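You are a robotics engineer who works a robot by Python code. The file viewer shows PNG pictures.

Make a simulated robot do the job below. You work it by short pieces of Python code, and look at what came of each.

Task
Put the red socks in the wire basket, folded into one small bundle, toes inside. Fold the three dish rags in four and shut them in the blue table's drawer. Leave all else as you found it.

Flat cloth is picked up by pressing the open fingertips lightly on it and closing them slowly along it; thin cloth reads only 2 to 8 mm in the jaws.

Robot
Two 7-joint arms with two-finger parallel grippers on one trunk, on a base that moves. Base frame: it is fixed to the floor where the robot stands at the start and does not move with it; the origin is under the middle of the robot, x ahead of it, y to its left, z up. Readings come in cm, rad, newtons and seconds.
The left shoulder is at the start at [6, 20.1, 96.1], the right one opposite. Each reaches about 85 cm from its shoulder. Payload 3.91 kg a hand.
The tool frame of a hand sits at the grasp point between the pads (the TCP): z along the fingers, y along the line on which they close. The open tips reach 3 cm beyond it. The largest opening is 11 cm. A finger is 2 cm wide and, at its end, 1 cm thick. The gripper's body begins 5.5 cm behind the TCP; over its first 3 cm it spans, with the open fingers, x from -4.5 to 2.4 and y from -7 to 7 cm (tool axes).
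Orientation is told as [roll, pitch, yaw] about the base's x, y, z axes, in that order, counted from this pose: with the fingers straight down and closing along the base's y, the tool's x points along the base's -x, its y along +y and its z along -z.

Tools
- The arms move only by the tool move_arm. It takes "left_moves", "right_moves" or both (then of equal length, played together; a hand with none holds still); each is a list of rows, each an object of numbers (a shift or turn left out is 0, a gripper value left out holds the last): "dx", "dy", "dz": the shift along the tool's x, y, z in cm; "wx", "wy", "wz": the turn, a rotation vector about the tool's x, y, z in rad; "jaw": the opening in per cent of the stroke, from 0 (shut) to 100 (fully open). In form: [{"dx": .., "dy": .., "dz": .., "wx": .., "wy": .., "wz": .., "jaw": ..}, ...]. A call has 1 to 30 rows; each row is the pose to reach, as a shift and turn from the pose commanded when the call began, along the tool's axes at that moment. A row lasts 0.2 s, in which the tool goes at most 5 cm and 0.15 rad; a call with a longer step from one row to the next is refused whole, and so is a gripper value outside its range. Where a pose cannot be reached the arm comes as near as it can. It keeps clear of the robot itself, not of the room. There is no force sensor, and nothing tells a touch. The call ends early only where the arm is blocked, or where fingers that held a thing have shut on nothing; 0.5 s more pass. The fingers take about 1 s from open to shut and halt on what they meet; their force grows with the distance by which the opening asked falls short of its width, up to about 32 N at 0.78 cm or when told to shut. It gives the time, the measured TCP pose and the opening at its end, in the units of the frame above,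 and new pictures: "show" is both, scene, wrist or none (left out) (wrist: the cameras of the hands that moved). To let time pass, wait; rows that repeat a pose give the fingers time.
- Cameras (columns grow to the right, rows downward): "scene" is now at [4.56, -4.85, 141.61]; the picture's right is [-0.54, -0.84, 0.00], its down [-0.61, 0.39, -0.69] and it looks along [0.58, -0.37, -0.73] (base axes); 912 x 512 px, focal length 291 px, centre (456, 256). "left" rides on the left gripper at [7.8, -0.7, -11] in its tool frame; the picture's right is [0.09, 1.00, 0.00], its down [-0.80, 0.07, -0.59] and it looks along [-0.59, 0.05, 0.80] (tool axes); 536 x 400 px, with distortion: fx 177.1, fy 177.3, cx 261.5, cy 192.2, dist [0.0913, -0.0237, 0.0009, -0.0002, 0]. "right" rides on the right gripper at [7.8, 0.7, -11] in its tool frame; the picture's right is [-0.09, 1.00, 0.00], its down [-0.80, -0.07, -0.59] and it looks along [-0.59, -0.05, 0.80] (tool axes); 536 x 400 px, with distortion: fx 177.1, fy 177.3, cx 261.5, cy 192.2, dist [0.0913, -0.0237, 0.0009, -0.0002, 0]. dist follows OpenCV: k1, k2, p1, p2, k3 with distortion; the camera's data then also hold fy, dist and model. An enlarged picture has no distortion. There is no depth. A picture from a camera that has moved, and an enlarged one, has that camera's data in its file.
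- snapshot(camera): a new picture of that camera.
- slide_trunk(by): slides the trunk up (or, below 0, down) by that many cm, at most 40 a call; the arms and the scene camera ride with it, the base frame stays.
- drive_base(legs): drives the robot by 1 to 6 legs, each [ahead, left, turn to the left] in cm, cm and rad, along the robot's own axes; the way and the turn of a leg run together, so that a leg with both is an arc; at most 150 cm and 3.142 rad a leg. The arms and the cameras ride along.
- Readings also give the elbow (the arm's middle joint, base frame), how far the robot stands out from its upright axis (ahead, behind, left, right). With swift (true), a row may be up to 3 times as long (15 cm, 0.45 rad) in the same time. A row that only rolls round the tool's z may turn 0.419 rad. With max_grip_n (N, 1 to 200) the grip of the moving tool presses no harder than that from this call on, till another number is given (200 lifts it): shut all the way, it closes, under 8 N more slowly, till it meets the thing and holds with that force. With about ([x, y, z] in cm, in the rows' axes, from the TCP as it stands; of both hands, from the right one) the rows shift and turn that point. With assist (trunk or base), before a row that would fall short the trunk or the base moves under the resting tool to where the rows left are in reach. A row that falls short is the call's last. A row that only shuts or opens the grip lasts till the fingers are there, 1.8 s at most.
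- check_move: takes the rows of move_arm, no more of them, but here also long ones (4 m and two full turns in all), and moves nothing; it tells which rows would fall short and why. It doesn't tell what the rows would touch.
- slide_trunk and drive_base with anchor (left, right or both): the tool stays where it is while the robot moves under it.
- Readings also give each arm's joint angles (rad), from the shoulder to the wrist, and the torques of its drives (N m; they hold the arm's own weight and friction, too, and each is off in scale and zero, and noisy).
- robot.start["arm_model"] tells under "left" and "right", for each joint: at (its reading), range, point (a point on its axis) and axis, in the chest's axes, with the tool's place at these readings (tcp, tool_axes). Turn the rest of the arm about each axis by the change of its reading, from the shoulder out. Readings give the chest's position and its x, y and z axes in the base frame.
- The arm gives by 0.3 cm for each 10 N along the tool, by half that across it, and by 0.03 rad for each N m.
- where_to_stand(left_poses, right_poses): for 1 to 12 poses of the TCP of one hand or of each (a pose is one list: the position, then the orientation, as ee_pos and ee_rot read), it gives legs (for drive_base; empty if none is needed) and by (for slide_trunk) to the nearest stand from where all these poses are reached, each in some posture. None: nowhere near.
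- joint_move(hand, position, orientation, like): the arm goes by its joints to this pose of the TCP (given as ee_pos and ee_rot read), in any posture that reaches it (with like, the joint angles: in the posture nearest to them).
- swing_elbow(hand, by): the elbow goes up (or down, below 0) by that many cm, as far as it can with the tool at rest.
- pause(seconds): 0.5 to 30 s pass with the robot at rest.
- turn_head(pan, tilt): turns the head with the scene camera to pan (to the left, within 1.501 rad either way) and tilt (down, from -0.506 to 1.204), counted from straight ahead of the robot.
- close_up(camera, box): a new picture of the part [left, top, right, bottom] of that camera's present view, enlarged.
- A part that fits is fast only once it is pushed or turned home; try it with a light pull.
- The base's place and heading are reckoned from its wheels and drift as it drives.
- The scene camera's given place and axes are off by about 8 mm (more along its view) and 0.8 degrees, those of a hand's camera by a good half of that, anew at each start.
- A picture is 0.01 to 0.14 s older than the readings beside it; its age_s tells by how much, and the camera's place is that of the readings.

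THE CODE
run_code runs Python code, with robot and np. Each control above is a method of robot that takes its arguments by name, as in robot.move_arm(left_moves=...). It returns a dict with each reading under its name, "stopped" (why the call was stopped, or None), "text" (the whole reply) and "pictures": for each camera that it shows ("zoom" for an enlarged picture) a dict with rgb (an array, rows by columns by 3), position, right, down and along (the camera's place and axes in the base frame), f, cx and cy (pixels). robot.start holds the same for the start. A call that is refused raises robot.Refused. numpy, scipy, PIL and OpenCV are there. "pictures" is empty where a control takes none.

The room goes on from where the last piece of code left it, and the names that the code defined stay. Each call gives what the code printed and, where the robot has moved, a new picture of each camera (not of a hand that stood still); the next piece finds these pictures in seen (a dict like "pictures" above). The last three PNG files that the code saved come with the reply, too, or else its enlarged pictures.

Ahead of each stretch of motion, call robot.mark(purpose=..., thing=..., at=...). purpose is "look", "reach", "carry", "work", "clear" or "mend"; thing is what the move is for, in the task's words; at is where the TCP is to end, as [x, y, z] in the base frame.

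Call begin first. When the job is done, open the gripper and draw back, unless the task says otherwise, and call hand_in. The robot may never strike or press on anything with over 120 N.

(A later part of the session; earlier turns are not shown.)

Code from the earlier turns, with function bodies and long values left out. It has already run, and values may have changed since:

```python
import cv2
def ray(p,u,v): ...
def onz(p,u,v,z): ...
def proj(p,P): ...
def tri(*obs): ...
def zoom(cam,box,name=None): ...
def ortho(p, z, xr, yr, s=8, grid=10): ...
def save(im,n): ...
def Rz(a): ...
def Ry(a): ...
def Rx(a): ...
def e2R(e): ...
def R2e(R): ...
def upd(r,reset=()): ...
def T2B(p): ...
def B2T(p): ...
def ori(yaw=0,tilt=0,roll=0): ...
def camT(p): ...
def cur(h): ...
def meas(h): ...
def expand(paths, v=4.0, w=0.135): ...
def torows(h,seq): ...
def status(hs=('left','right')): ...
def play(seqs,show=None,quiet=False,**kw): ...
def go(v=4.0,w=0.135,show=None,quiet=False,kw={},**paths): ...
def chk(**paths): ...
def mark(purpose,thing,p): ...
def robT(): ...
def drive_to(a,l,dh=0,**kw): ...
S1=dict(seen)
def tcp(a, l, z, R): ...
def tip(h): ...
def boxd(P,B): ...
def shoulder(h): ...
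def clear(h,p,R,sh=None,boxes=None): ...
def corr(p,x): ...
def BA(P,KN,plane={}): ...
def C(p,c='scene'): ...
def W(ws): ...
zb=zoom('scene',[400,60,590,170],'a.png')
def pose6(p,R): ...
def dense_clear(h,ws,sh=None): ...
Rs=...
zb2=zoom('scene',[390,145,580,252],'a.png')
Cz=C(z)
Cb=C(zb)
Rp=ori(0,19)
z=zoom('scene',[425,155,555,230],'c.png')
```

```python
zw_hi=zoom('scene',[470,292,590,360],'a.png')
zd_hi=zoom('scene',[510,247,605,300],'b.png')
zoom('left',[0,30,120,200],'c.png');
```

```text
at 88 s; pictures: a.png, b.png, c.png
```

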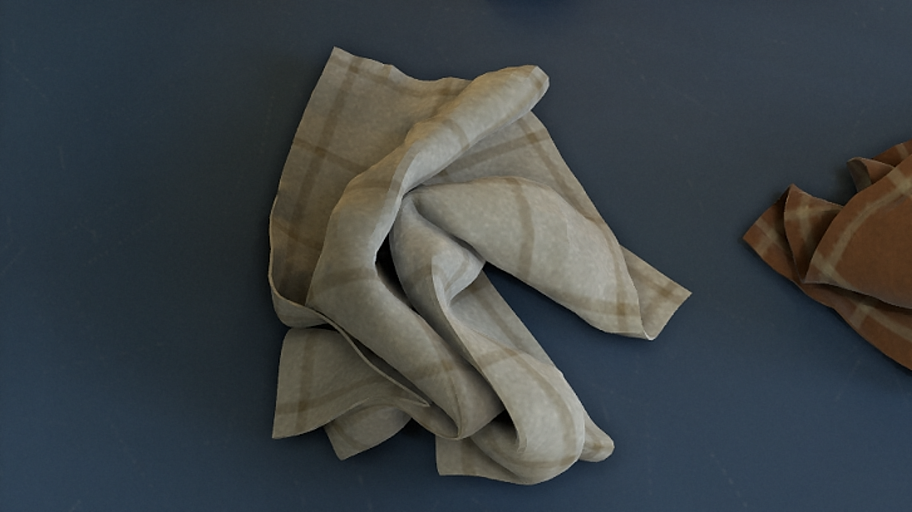

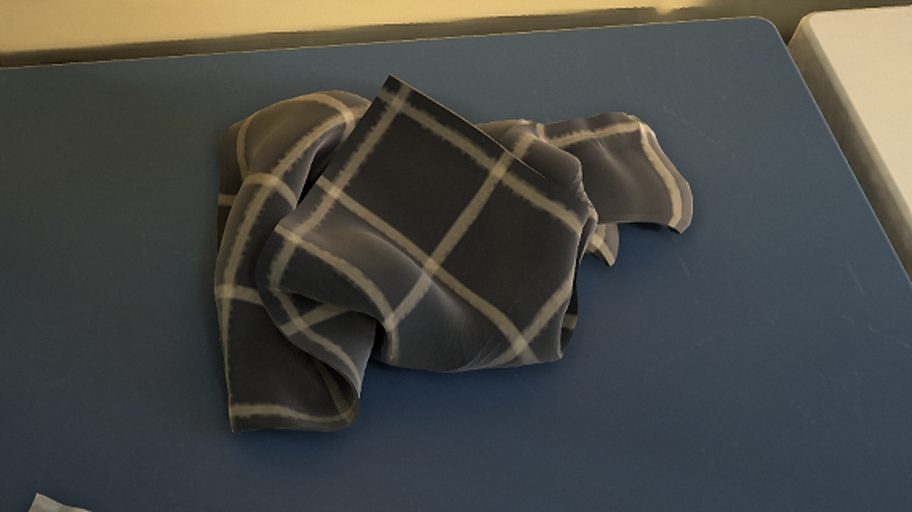

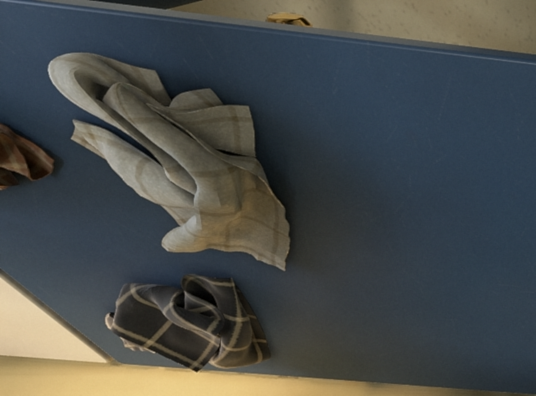

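```python
Rs=[(20,-2,125,ori(0,15),70),(11,-12,121,ori(0,8),45),(8,-22,112,ori(0,3),30)]
print([clear('right',tcp(*w[:4]),w[3]) for w in Rs])
mark('reach','dish rags',tcp(8,-22,94,ori(0,3)))
go(v=4.5,right=W(Rs))
r=upd(robot.slide_trunk(by=-18),('left','right')); print(r['stopped']); status()
print(clear('right',*cur('right')))
zw=zoom('scene',[475,255,615,335],'a.png')
zwr=zoom('right',[220,60,420,230],'b.png')
```

```text
[(np.float64(52.1), 17.4), (np.float64(45.3), 15.7), (np.float64(41.7), 9.7)]
t 91.2
right T [  7.79 -22.1  115.06] err [-0.05 -0.1   0.02] rot err 0.004 gap 3.27 elb [-22.9 -19.  145.5] q [0.291, 0.08, 0.072, 1.756, -0.358, 1.192, -0.113] tq [-2.98, -9.88, 2.56, -5.59, -0.25, 0.13, 0.03]
None
left T [ 1.35 34.88 93.24] err [0. 0. 0.] rot err 0.000 gap 4.43 elb [-28.22  47.15 127.  ] q [-0.719, -0.094, -0.48, 2.234, -0.541, 0.934, 0.511] tq [-0.68, 0.11, 1.33, -5.15, -0.1, -0.45, -0.02]
right T [  7.79 -22.06  97.17] err [0. 0. 0.] rot err 0.000 gap 3.27 elb [-22.89 -19.   127.5 ] q [0.33, 0.079, 0.115, 1.754, -0.361, 1.197, -0.108] tq [-2.22, -9.07, 2.19, -5.31, -0.19, -0.05, 0.0]
(np.float64(41.7), 6.2)
at 94 s; pictures: scene, right, left, a.png, b.png
```

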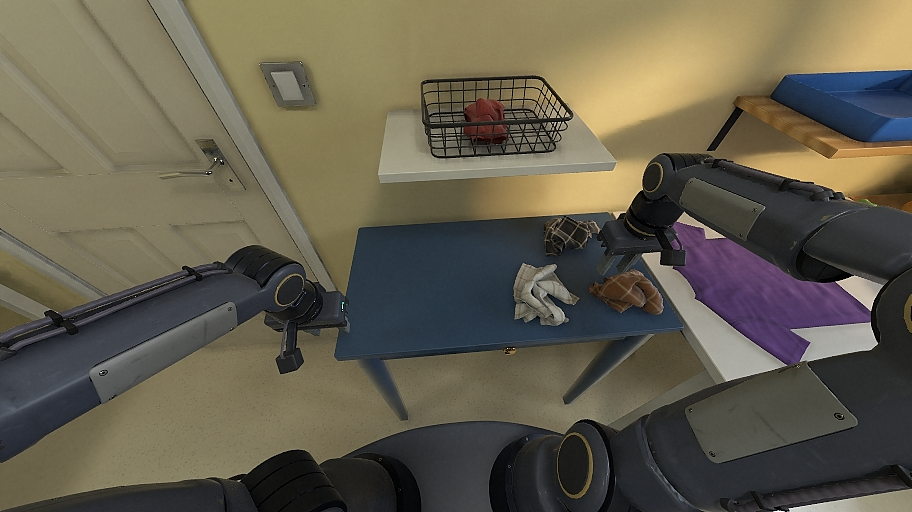

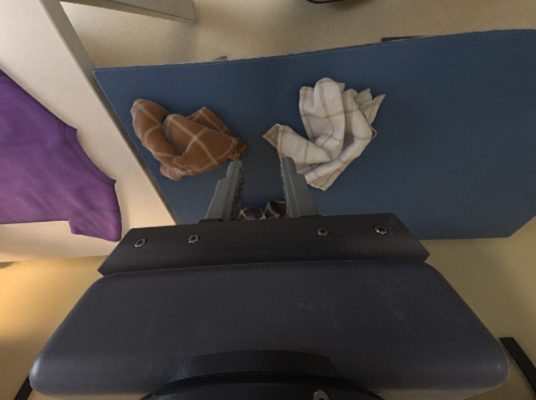

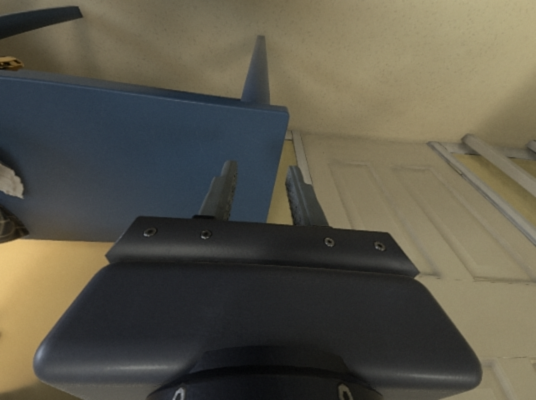

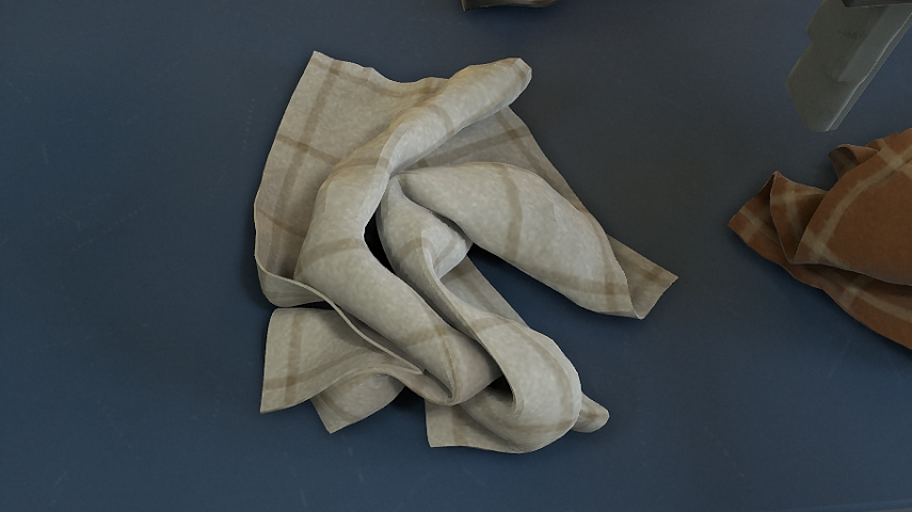

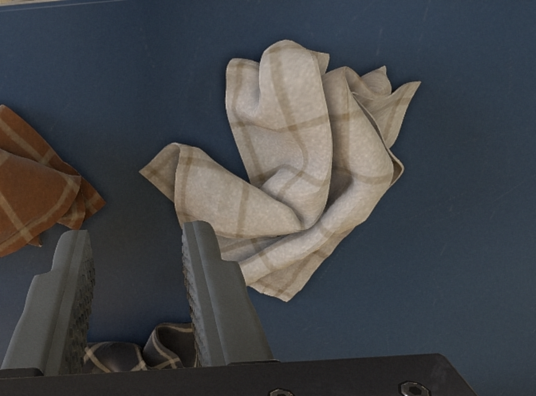

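```python
cw=C(zw);cr=C(zwr,'right')
for n,a,b in[('A',(316,51),(287,301)),('B',(678,278),(139,172)),('Bfold',(640,318),(178,143)),('C',(260,412),(420,82))]:
    print(n,tri((cw,*a),(cr,*b)),onz(cw,*a,78.2),onz(cr,*b,78.2))
save(np.hstack([ortho(cw,78.2,(2,28),(-25,0),20,2),ortho(cr,78.2,(2,28),(-25,0),20,2)]),'a.png')
```

```text
A (array([ 24.06, -10.14,  78.8 ]), [0.14, 0.14]) [ 24.72 -10.4   78.2 ] [24.38 -9.94 78.2 ]
B (array([ 11.65, -22.03,  78.08]), [0.06, 0.06]) [ 11.64 -21.95  78.2 ] [ 11.54 -22.04  78.2 ]
Bfold (array([  9.45, -19.32,  79.11]), [0.01, 0.01]) [  9.98 -19.78  78.2 ] [  9.75 -19.25  78.2 ]
C (array([ 7.37, -4.  , 78.05]), [0.04, 0.04]) [ 7.33 -3.95 78.2 ] [ 7.28 -4.11 78.2 ]
at 94 s; pictures: a.png
```

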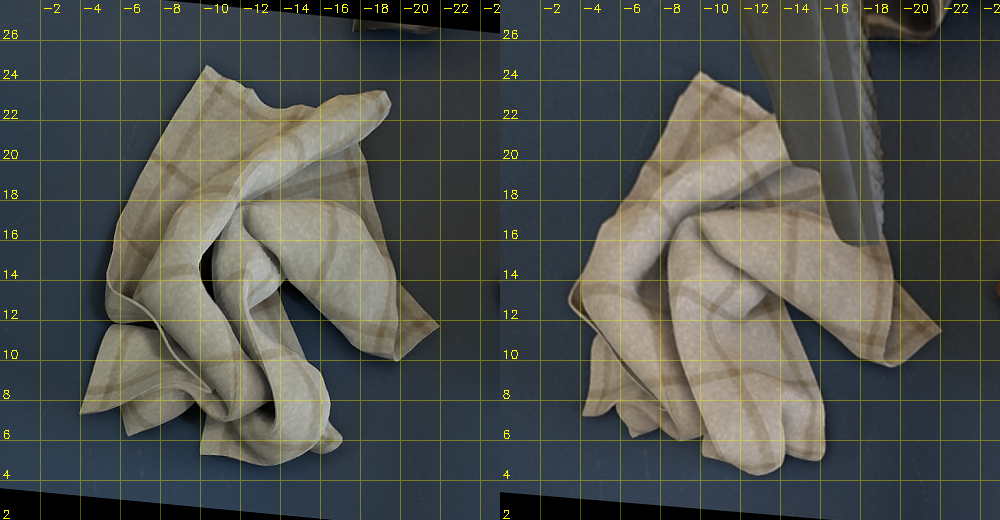

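```python
RLa=ori(-93,30); RRb=ori(40,12,3)
cA=np.array([21.9,-10.2]); cB=np.array([11.45,-20.3])
Ls=[(9,17,87,ori(-42,15,5),32),(16.5,-1,83.5,ori(-82,29,4),26),(*cA,80.6,RLa,26)]
Rs=[(9.5,-21.5,89,ori(15,7,1),26),(11,-20.6,84,ori(33,11,2),22),(*cB,80.6,RRb,22)]
print(dense_clear('left',Ls),dense_clear('right',Rs))
chk(left=W(Ls),right=W(Rs))
assert min(dense_clear('left',Ls)[1],dense_clear('right',Rs)[1])>0.5
mark('reach','dish rags',tcp(*cA,77.8,RLa))
go(left=W(Ls),right=W(Rs))
zl=zoom('left',[180,80,350,210],'a.png');zr=zoom('right',[180,80,350,210],'b.png')
def fingers(im,h,xr,yr,s,a,l,R,g,col=(255,0,255)):
    c=np.array([a,l]); y=R[:2,1]/np.linalg.norm(R[:2,1]); x=np.array([-y[1],y[0]])
    for sg in(-1,1):
        q=[c+y*sg*(g/2+t)+x*w for t,w in((0,-1),(0,1),(1,1),(1,-1))]
        cv2.polylines(im,[np.array([[(yr[1]-p[1])*s,(xr[1]-p[0])*s] for p in q],np.int32)],True,col,1)
    return im
save(np.hstack([fingers(ortho(C(zl,'left'),78.3,(15,29),(-17,-3),32,2),'l',(15,29),(-17,-3),32,*cA,RLa,2.8),fingers(ortho(C(zr,'right'),78.3,(5,19),(-27,-13),32,2),'r',(5,19),(-27,-13),32,*cB,RRb,2.4)]),'c.png')
```

```text
(np.float64(58.2), 0.9) (np.float64(41.0), 6.1)
every row is in reach
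t 98.0
left T [21.99 -8.62 83.61] err [ 0.01  0.09 -0.04] rot err 0.003 gap 2.81 elb [  3.53  24.94 110.7 ] q [-0.428, 1.25, 0.375, 0.948, -0.244, 0.909, -0.941] tq [-5.62, -19.18, 3.76, -4.78, 0.42, -0.59, -0.01]
right T [ 11.04 -20.89  83.63] err [-0.04 -0.07 -0.09] rot err 0.007 gap 2.38 elb [-15.57 -22.85 124.  ] q [0.525, 0.344, 0.155, 1.866, -0.237, 0.757, -0.948] tq [-3.39, -12.95, 2.47, -4.23, 0.01, -0.02, 0.0]
at 98 s; pictures: scene, right, left, a.png, b.png, c.png
```

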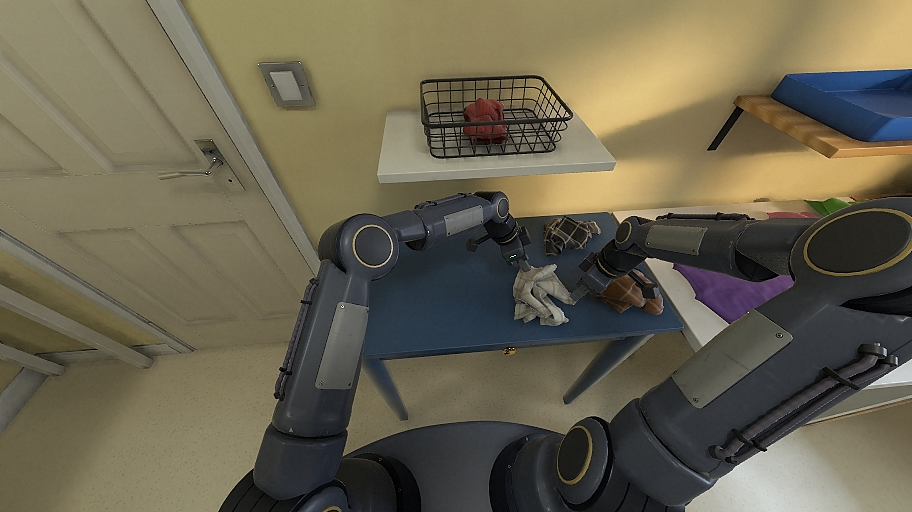

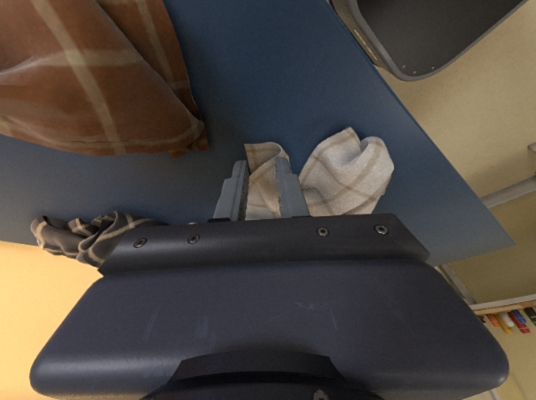

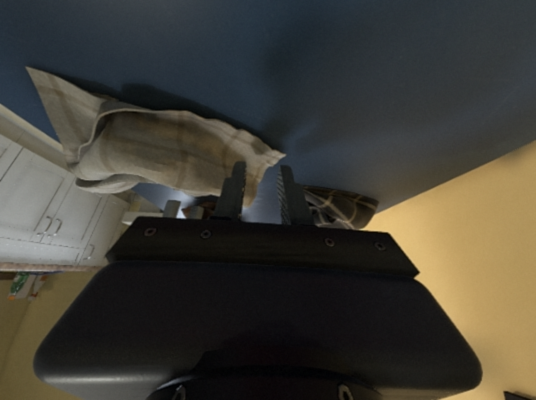

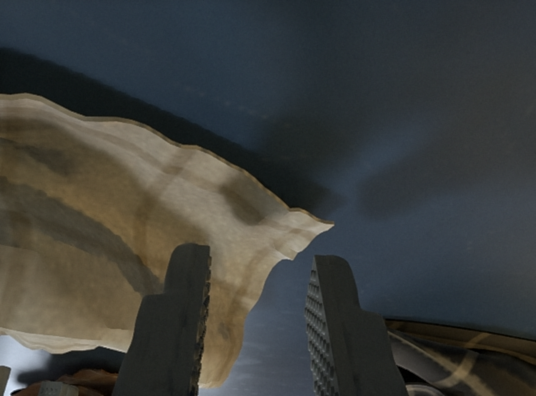

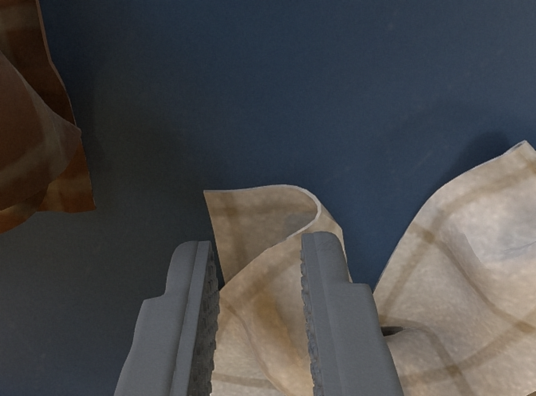

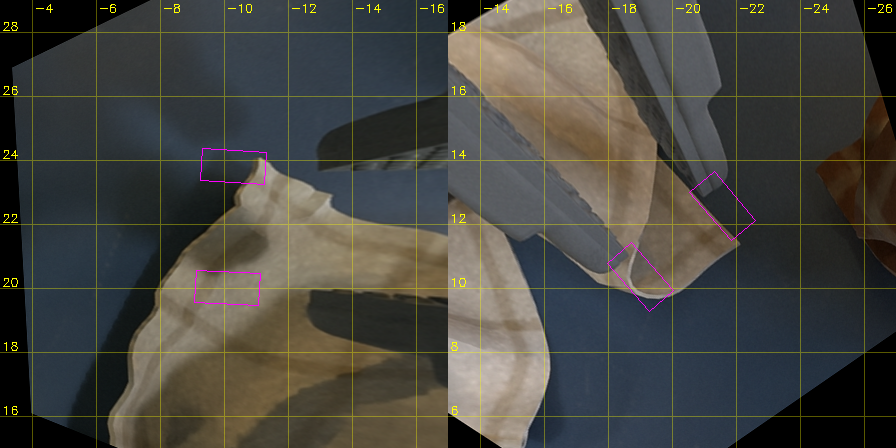

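```python
cA=np.array([21.6,-10.9]); cB=np.array([11.25,-20.05])
go(left=W([(*cA,79,RLa,26,1),(*cA,77.8,RLa,26,2)]),right=W([(*cB,79,RRb,22,1),(*cB,77.8,RRb,22,2)]))
print(tip('left'),tip('right'))
zl=zoom('left',[190,100,340,210],'a.png');zr=zoom('right',[190,100,340,210],'b.png')
```

```text
t 99.2
left T [21.71 -9.31 81.23] err [0.03 0.09 0.38] rot err 0.010 gap 2.81 elb [  3.9   24.31 109.4 ] q [-0.428, 1.295, 0.372, 0.946, -0.25, 0.862, -0.948] tq [-4.05, -13.87, 1.59, -3.21, -0.27, 0.06, -0.07]
right T [ 10.87 -20.64  81.24] err [-0.   -0.07  0.32] rot err 0.009 gap 2.35 elb [-14.18 -23.41 123.2 ] q [0.524, 0.394, 0.136, 1.89, -0.262, 0.681, -0.934] tq [-2.68, -9.06, 1.12, -2.49, -0.26, 0.05, 0.03]
[ 21.65 -10.83  78.19] [ 11.27 -20.14  78.12]
at 99 s; pictures: scene, right, left, a.png, b.png
```

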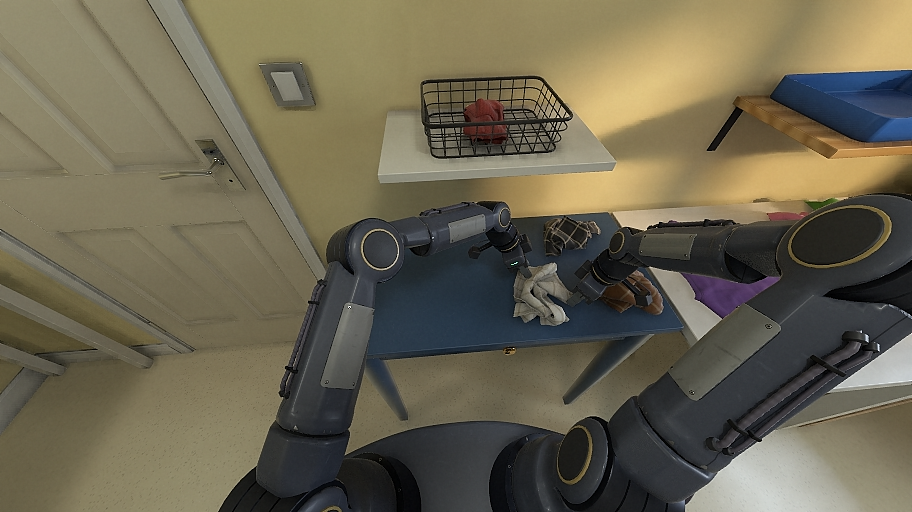

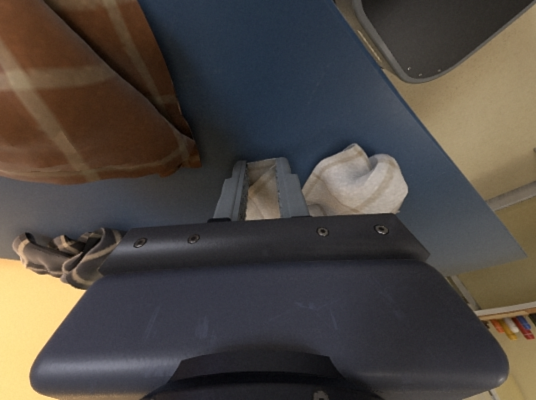

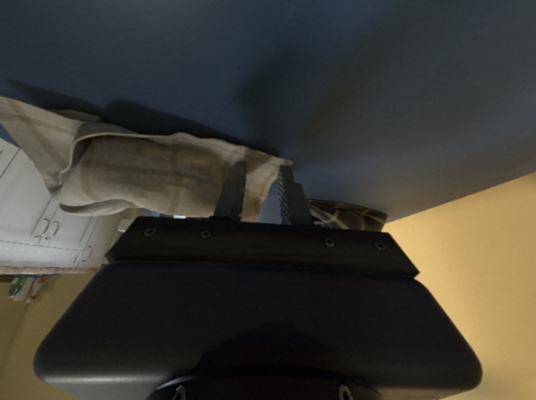

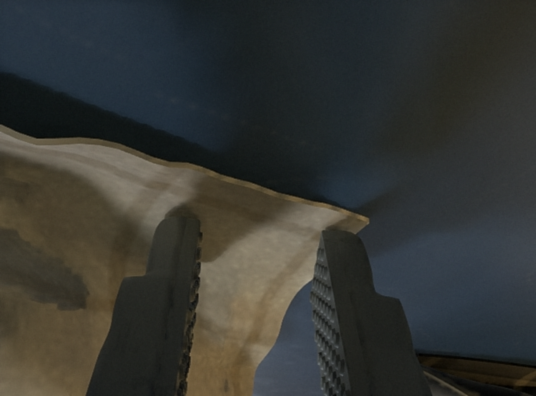

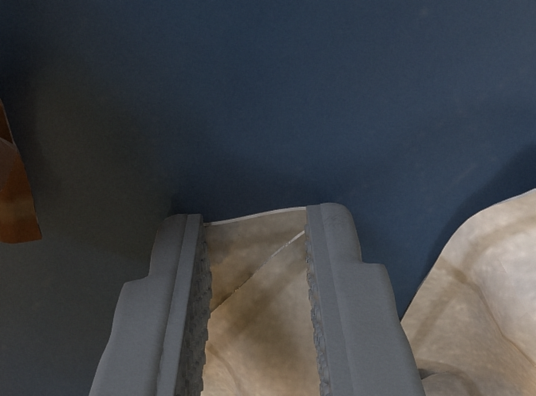

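```python
go(left=W([(*cA,77.9,RLa,0,5),(*cA,77.95,RLa,0,2)]),right=W([(*cB,77.9,RRb,0,5),(*cB,77.95,RRb,0,2)]))
zl=zoom('left',[190,100,340,210],'a.png');zr=zoom('right',[190,100,340,210],'b.png')
```

```text
t 101.5
left T [21.75 -9.34 81.25] err [0.07 0.06 0.25] rot err 0.005 gap 0.22 elb [  3.86  24.09 109.4 ] q [-0.431, 1.297, 0.368, 0.939, -0.248, 0.874, -0.941] tq [-4.44, -16.11, 1.91, -3.16, -0.17, -0.18, 0.04]
right T [ 10.93 -20.73  81.21] err [ 0.06 -0.16  0.14] rot err 0.009 gap 0.0 elb [-14.27 -23.44 123.2 ] q [0.529, 0.394, 0.14, 1.887, -0.257, 0.684, -0.939] tq [-2.65, -11.6, 1.68, -2.58, -0.1, 0.3, -0.01]
at 101 s; pictures: scene, right, left, a.png, b.png
```

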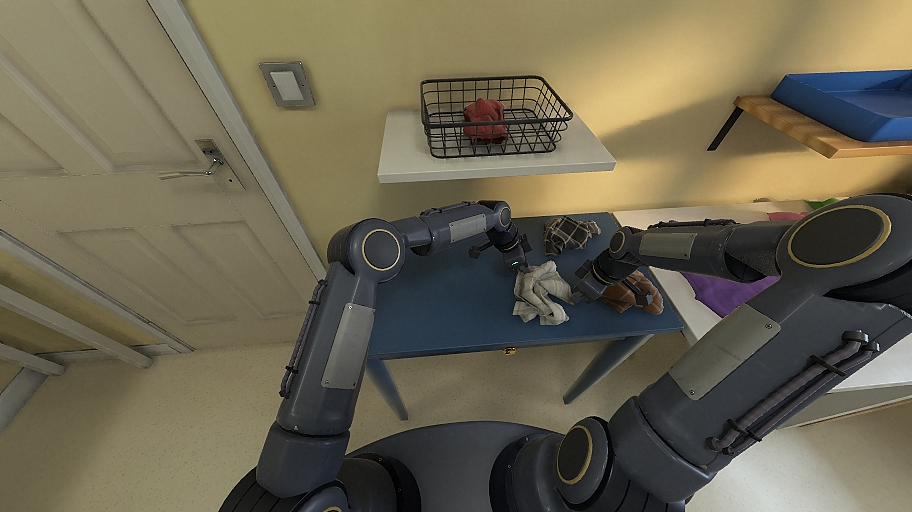

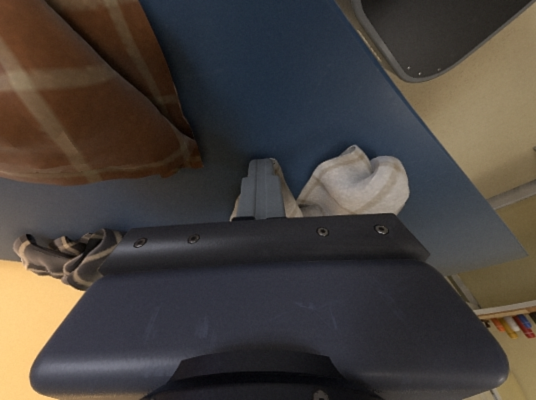

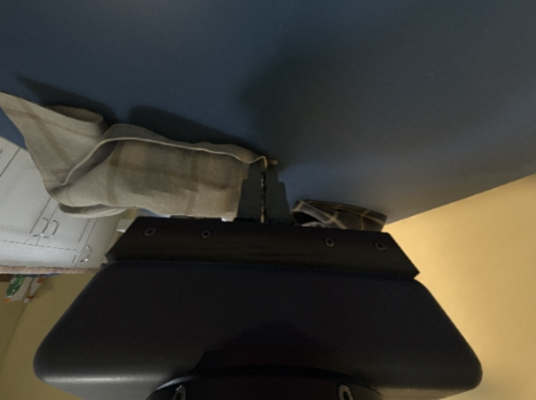

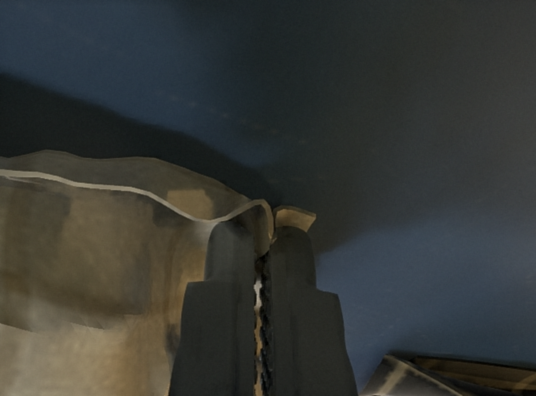

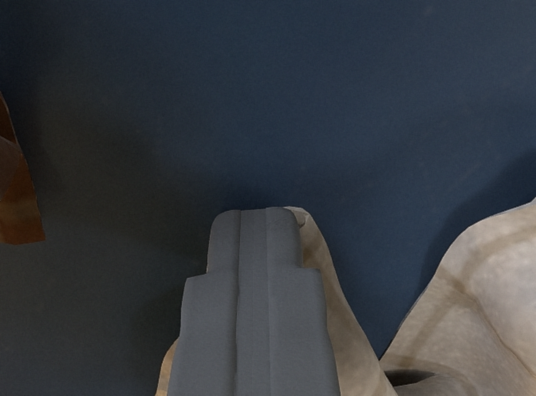

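```python
mark('mend','dish rags',tcp(*cB,77.8,RRb))
RRb=ori(45,8,0)
go(right=W([(*cB,79.2,RRb,4,1),(11.4,-20.2,81.2,RRb,36,3)]))
zr=zoom('right',[190,90,340,200],'b.png')
save(ortho(C(zr,'right'),78.3,(5,19),(-27,-13),40,2),'c.png')
```

```text
t 103.4
right T [ 11.1  -20.44  84.19] err [-0.01  0.06 -0.11] rot err 0.007 gap 3.94 elb [-15.17 -22.02 124.4 ] q [0.435, 0.34, 0.12, 1.864, -0.347, 0.792, -0.888] tq [-3.0, -13.17, 2.64, -4.72, 0.03, 0.05, -0.06]
at 103 s; pictures: scene, right, b.png, c.png
```

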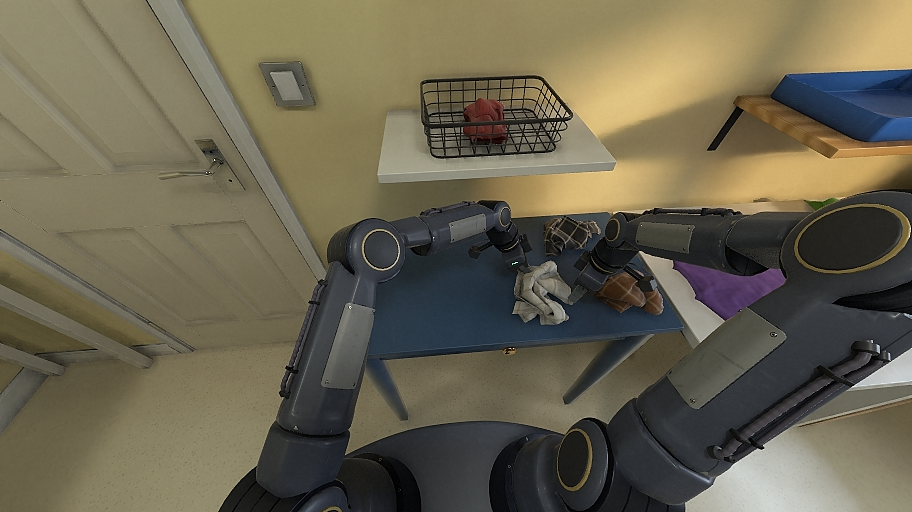

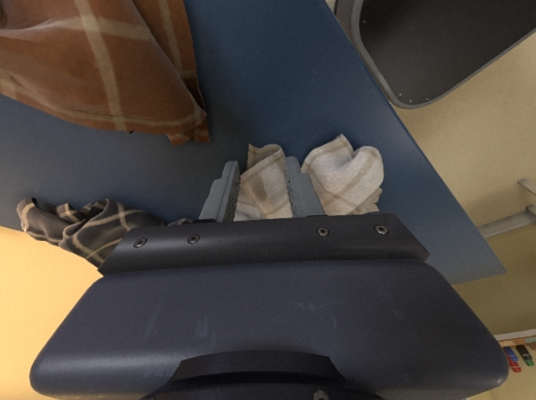

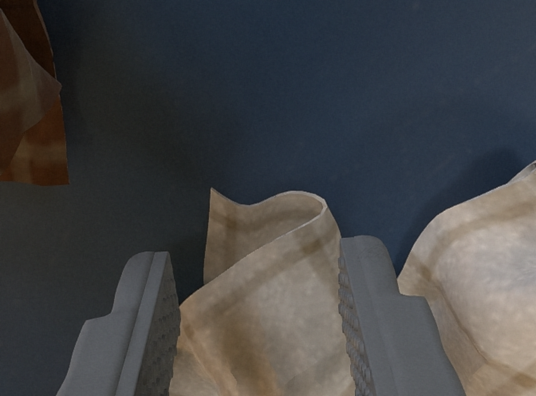

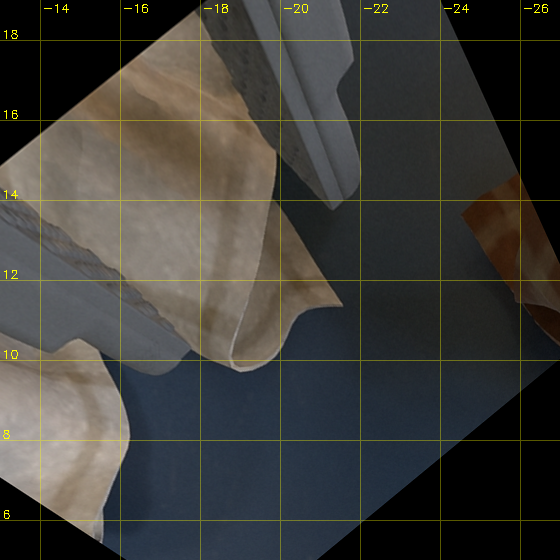

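```python
def at(pt,R,loc): return np.array(pt,float)-R@np.array(loc,float)
Rd=ori(36,15,25); g=3.0; loc=[0.7,-(g/2+0.7),2.9]
p0=np.array([11.6,-20.7]); d=np.array([0.55,-0.83])*2.9
go(v=1.5,right=[(at([*p0,79.3],Rd,loc),Rd,27),(at([*p0,77.85],Rd,loc),Rd,27,2),(at([*(p0+d),77.85],Rd,loc),Rd,27,4)])
zr=zoom('right',[190,90,340,200],'b.png')
save(ortho(C(zr,'right'),78.3,(5,19),(-27,-13),40,2),'c.png')
```

```text
t 105.8
right T [ 12.57 -22.51  81.95] err [0.03 0.12 0.48] rot err 0.006 gap 2.78 elb [-10.83 -27.08 118.71] q [0.668, 0.581, 0.195, 1.531, 0.005, 1.157, -1.171] tq [-1.15, -10.51, -0.13, -2.75, -1.32, -0.95, 0.0]
at 106 s; pictures: scene, right, b.png, c.png
```

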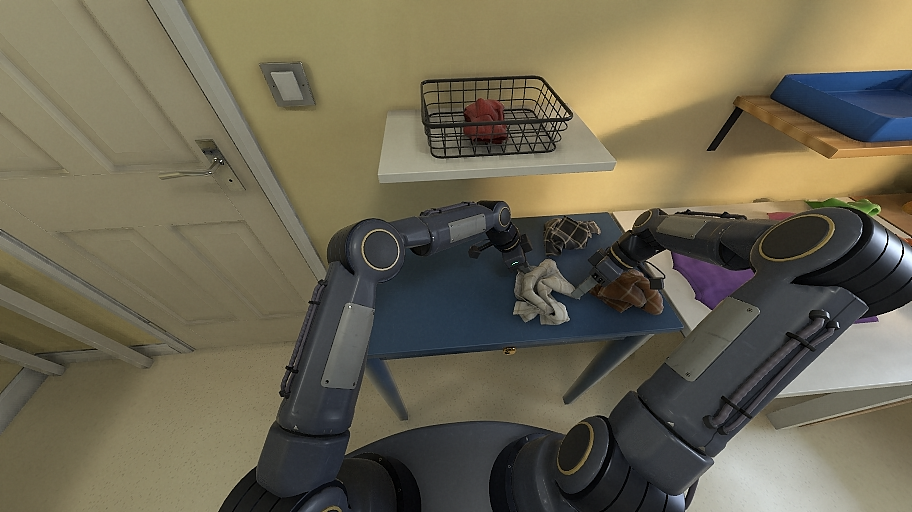

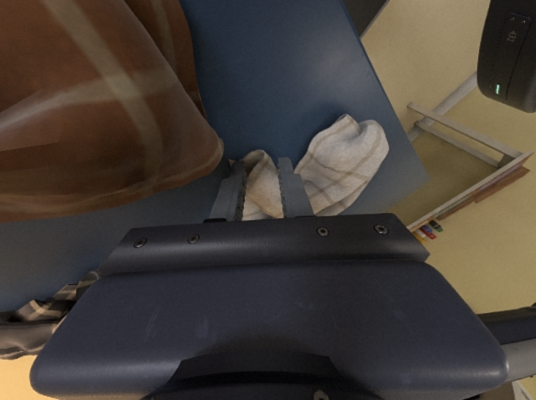

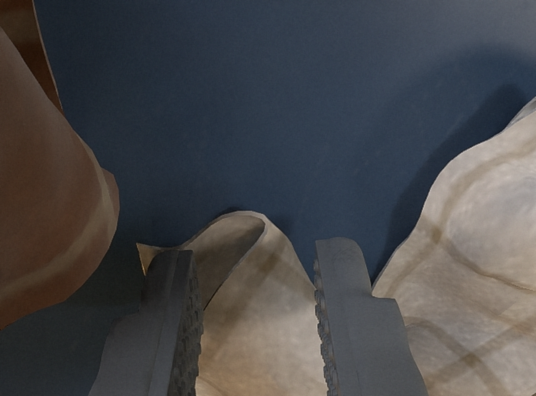

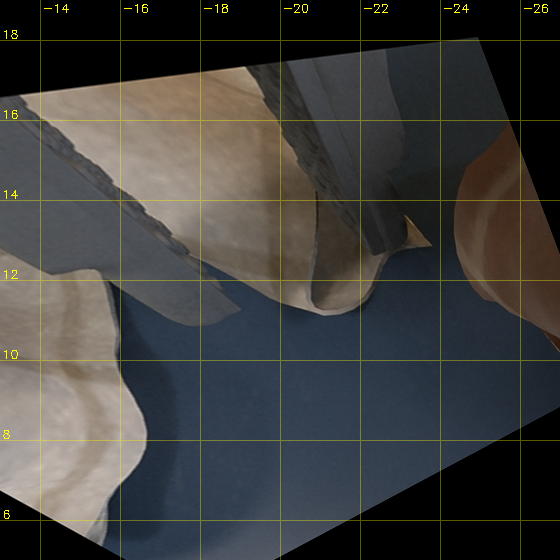

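```python
status()
Ls=[(20,-9.5,80.5,ori(-92,30),0),(14,-5,84,ori(-90,26,2),0),(9,-2,89,ori(-90,22),0)]
print(dense_clear('left',Ls)); assert dense_clear('left',Ls)[1]>0.5
mark('work','dish rags',tcp(*Ls[-1][:4]))
go(v=3,left=W(Ls))
zr=zoom('right',[190,90,390,230],'b.png')
z=zoom('scene',[470,250,620,335],'a.png')
```

```text
left T [21.74 -9.31 81.24] err [0.06 0.09 0.24] rot err 0.007 gap 0.22 elb [  3.93  24.21 109.3 ] q [-0.428, 1.299, 0.374, 0.939, -0.248, 0.873, -0.951] tq [-4.61, -15.88, 1.99, -3.32, -0.14, -0.07, -0.03]
right T [ 12.57 -22.51  81.95] err [0.03 0.12 0.48] rot err 0.006 gap 2.78 elb [-10.83 -27.08 118.71] q [0.668, 0.581, 0.195, 1.531, 0.005, 1.157, -1.171] tq [-1.15, -10.51, -0.13, -2.75, -1.32, -0.95, 0.0]
(np.float64(57.1), 1.2)
t 108.0
left T [ 8.92 -0.75 92.16] err [-0.08  0.13  0.04] rot err 0.005 gap 0.22 elb [ -5.74  31.8  123.3 ] q [-0.51, 0.745, 0.316, 1.56, -0.244, 0.859, -0.674] tq [-3.93, -12.76, 3.09, -5.57, 0.28, -0.56, -0.01]
at 108 s; pictures: scene, left, b.png, a.png
```

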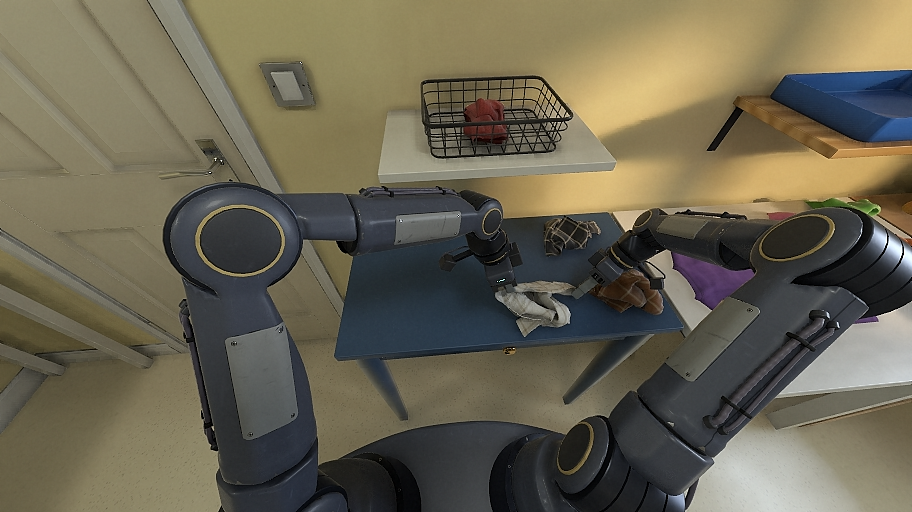

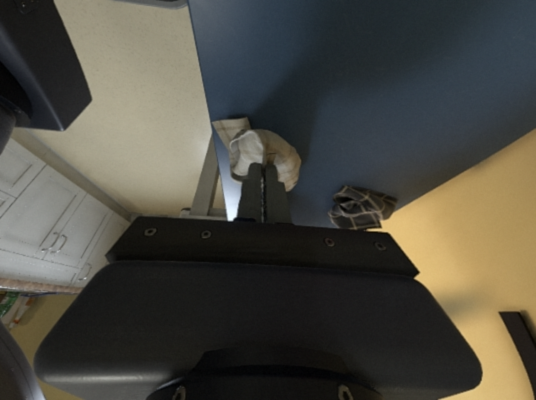

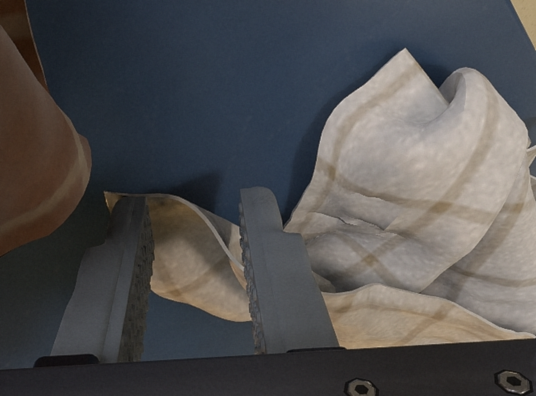

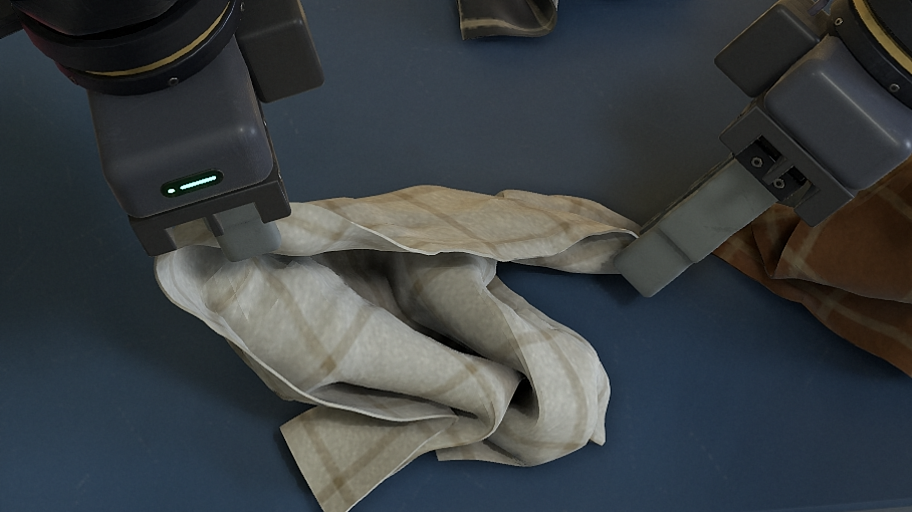

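```python
status()
zr=zoom('right',[200,110,340,215],'b.png')
z=zoom('scene',[530,262,620,313],'a.png')
save(np.hstack([ortho(C(zr,'right'),78.6,(7,21),(-27,-13),32,2),ortho(C(z),78.6,(7,21),(-27,-13),32,2)]),'c.png')
```

```text
left T [ 8.92 -0.75 92.16] err [-0.08  0.13  0.04] rot err 0.005 gap 0.22 elb [ -5.74  31.8  123.3 ] q [-0.51, 0.745, 0.316, 1.56, -0.244, 0.859, -0.674] tq [-3.93, -12.76, 3.09, -5.57, 0.28, -0.56, -0.01]
right T [ 12.59 -22.53  81.95] err [0.04 0.1  0.48] rot err 0.006 gap 2.78 elb [-10.83 -27.08 118.71] q [0.668, 0.581, 0.195, 1.529, 0.005, 1.157, -1.171] tq [-1.43, -11.29, -0.04, -2.44, -1.26, -0.87, 0.05]
at 108 s; pictures: b.png, a.png, c.png
```

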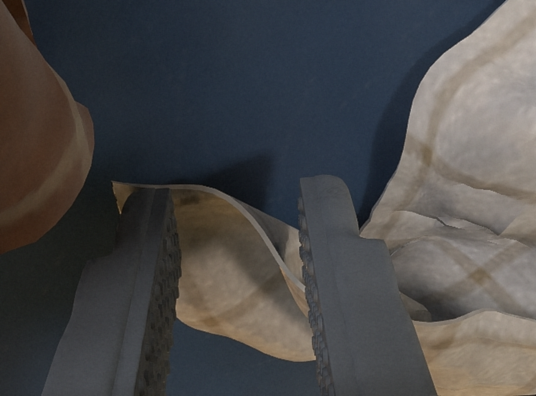

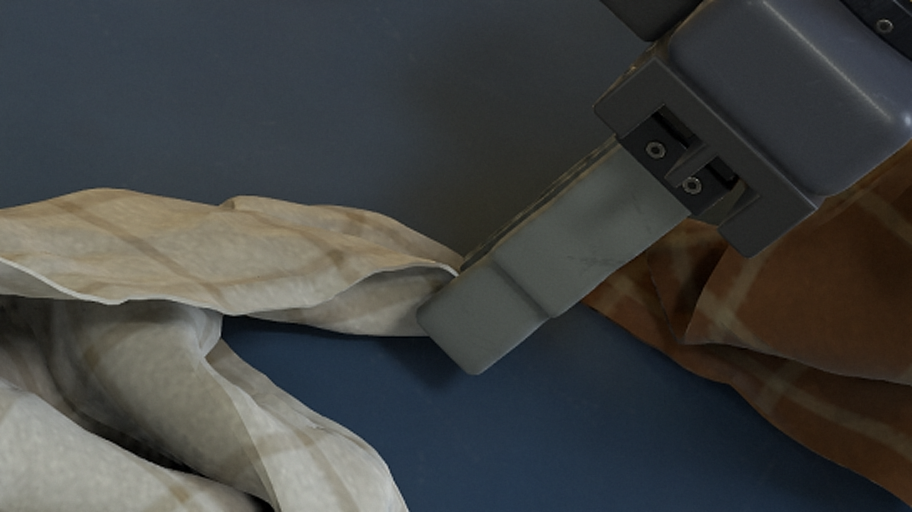

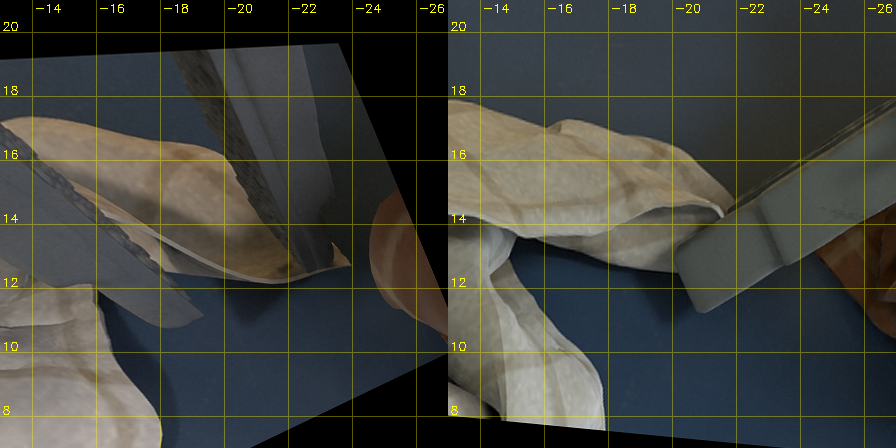

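```python
RRb=ori(-5,22,0); cB=np.array([14.5,-21.0])
mark('reach','dish rags',tcp(*cB,77.8,RRb))
p,R=cur('right')
go(v=2.5,right=[(p+[0,0,2],R,27),(tcp(*cB,81,RRb),RRb,30)])
print(clear('right',*cur('right')))
zr=zoom('right',[190,90,340,200],'b.png')
z=zoom('scene',[530,262,620,313],'a.png')
save(fingers(ortho(C(zr,'right'),78.5,(7,21),(-27,-13),36,2),'r',(7,21),(-27,-13),36,*cB,RRb,3.3),'c.png')
```

```text
t 110.5
right T [ 13.33 -20.89  84.04] err [-0.05  0.01 -0.08] rot err 0.003 gap 3.21 elb [-15.55 -18.6  126.1 ] q [0.101, 0.298, -0.258, 2.023, -0.405, 0.361, 0.04] tq [-2.95, -10.7, 1.97, -4.47, -0.09, -0.3, -0.07]
(np.float64(34.7), 9.3)
at 111 s; pictures: scene, right, b.png, a.png, c.png
```

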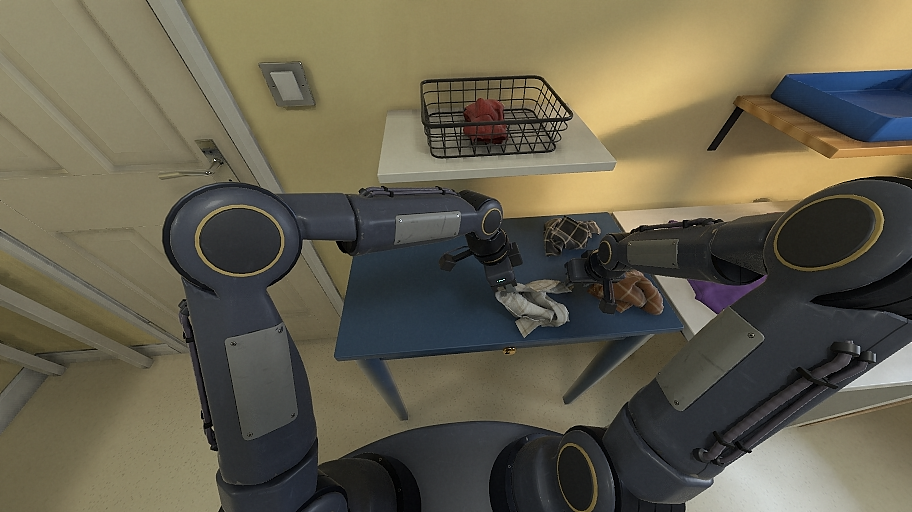

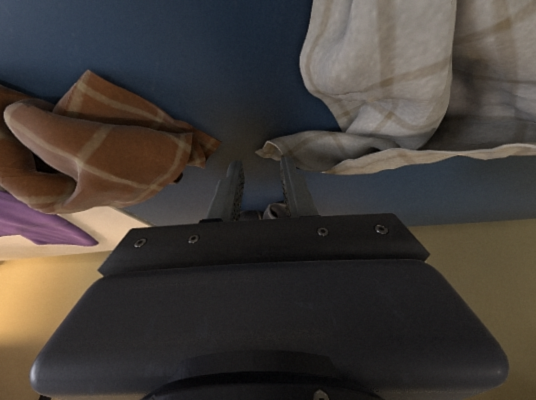

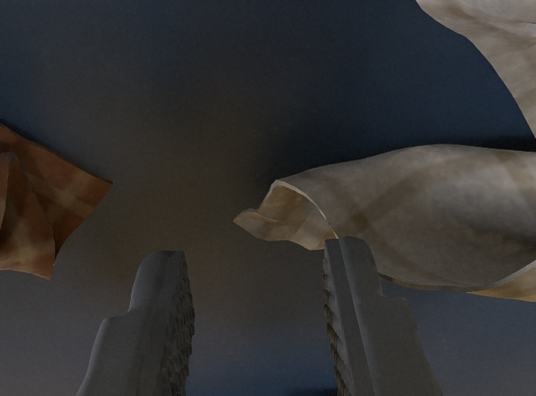

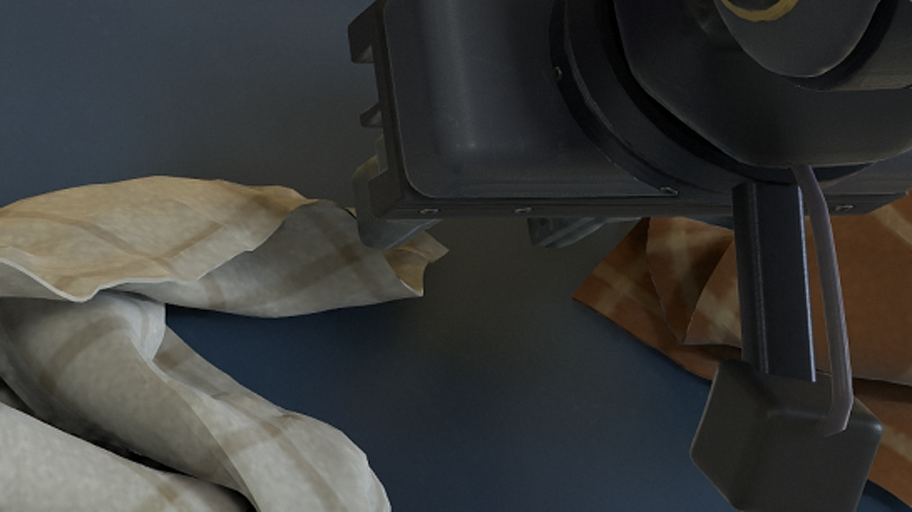

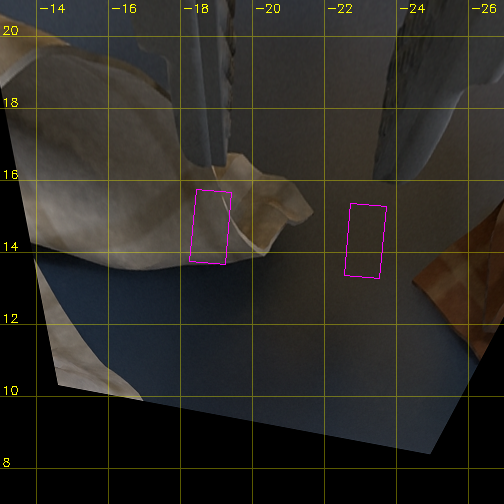

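```python
cr=C(zr,'right');cs=C(z)
t1=tri((cr,233,220),(cs,448,253));t2=tri((cr,276,181),(cs,422,295));print(t1,t2)
RRb=ori(80,15,0); cB=np.array([14.3,-20.6])
go(v=3,w=0.14,right=W([(*cB,81,RRb,46)]))
zr=zoom('right',[180,90,350,210],'b.png')
save(fingers(ortho(C(zr,'right'),78.6,(7,21),(-27,-13),36,2),'r',(7,21),(-27,-13),36,*cB,RRb,5),'c.png')
```

```text
(array([ 14.95, -21.63,  78.61]), [0.03, 0.03]) (array([ 13.47, -20.27,  79.01]), [0.01, 0.01])
t 113.2
right T [ 14.13 -21.42  84.06] err [-0.04 -0.05 -0.07] rot err 0.005 gap 5.02 elb [-13.01 -25.48 121.3 ] q [0.632, 0.471, 0.314, 1.656, -0.255, 0.965, -1.616] tq [-3.91, -15.47, 3.08, -4.08, 0.19, -0.02, 0.04]
at 113 s; pictures: scene, right, b.png, c.png
```

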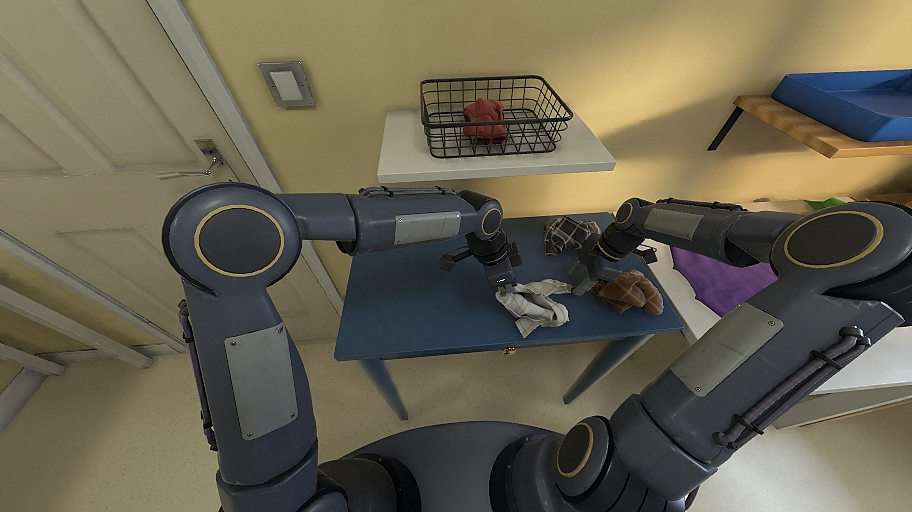

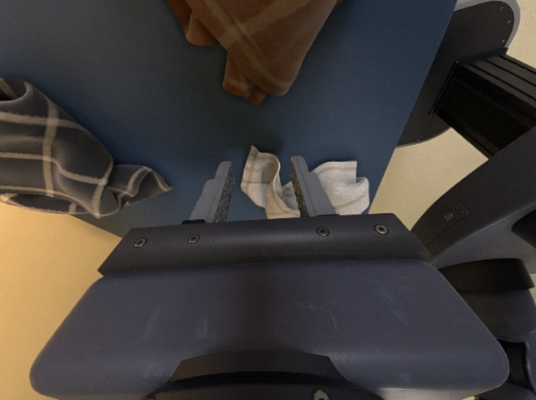

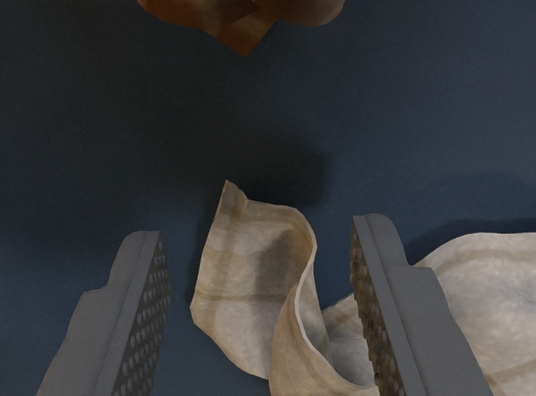

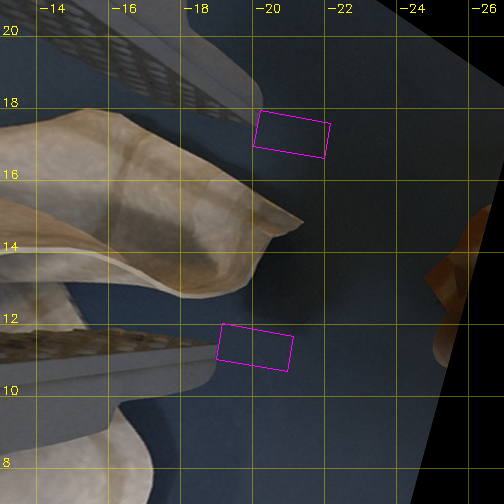

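```python
cB=np.array([14.3,-19.7]); RRb=ori(80,10,0)
go(v=2,right=W([(*cB,79.2,RRb,40),(*cB,77.95,RRb,40,2),(14.2,-19.7,77.98,RRb,0,6),(14.2,-19.7,78.05,RRb,0,2)]))
zr=zoom('right',[190,100,340,210],'b.png')
```

```text
t 117.6
right T [ 14.15 -20.21  81.15] err [ 0.04  0.   -0.01] rot err 0.003 gap 0.7 elb [-11.15 -24.68 120.8 ] q [0.541, 0.515, 0.255, 1.71, -0.375, 0.873, -1.487] tq [-4.23, -13.18, 2.5, -3.55, -0.1, 0.2, 0.05]
at 118 s; pictures: scene, right, b.png
```

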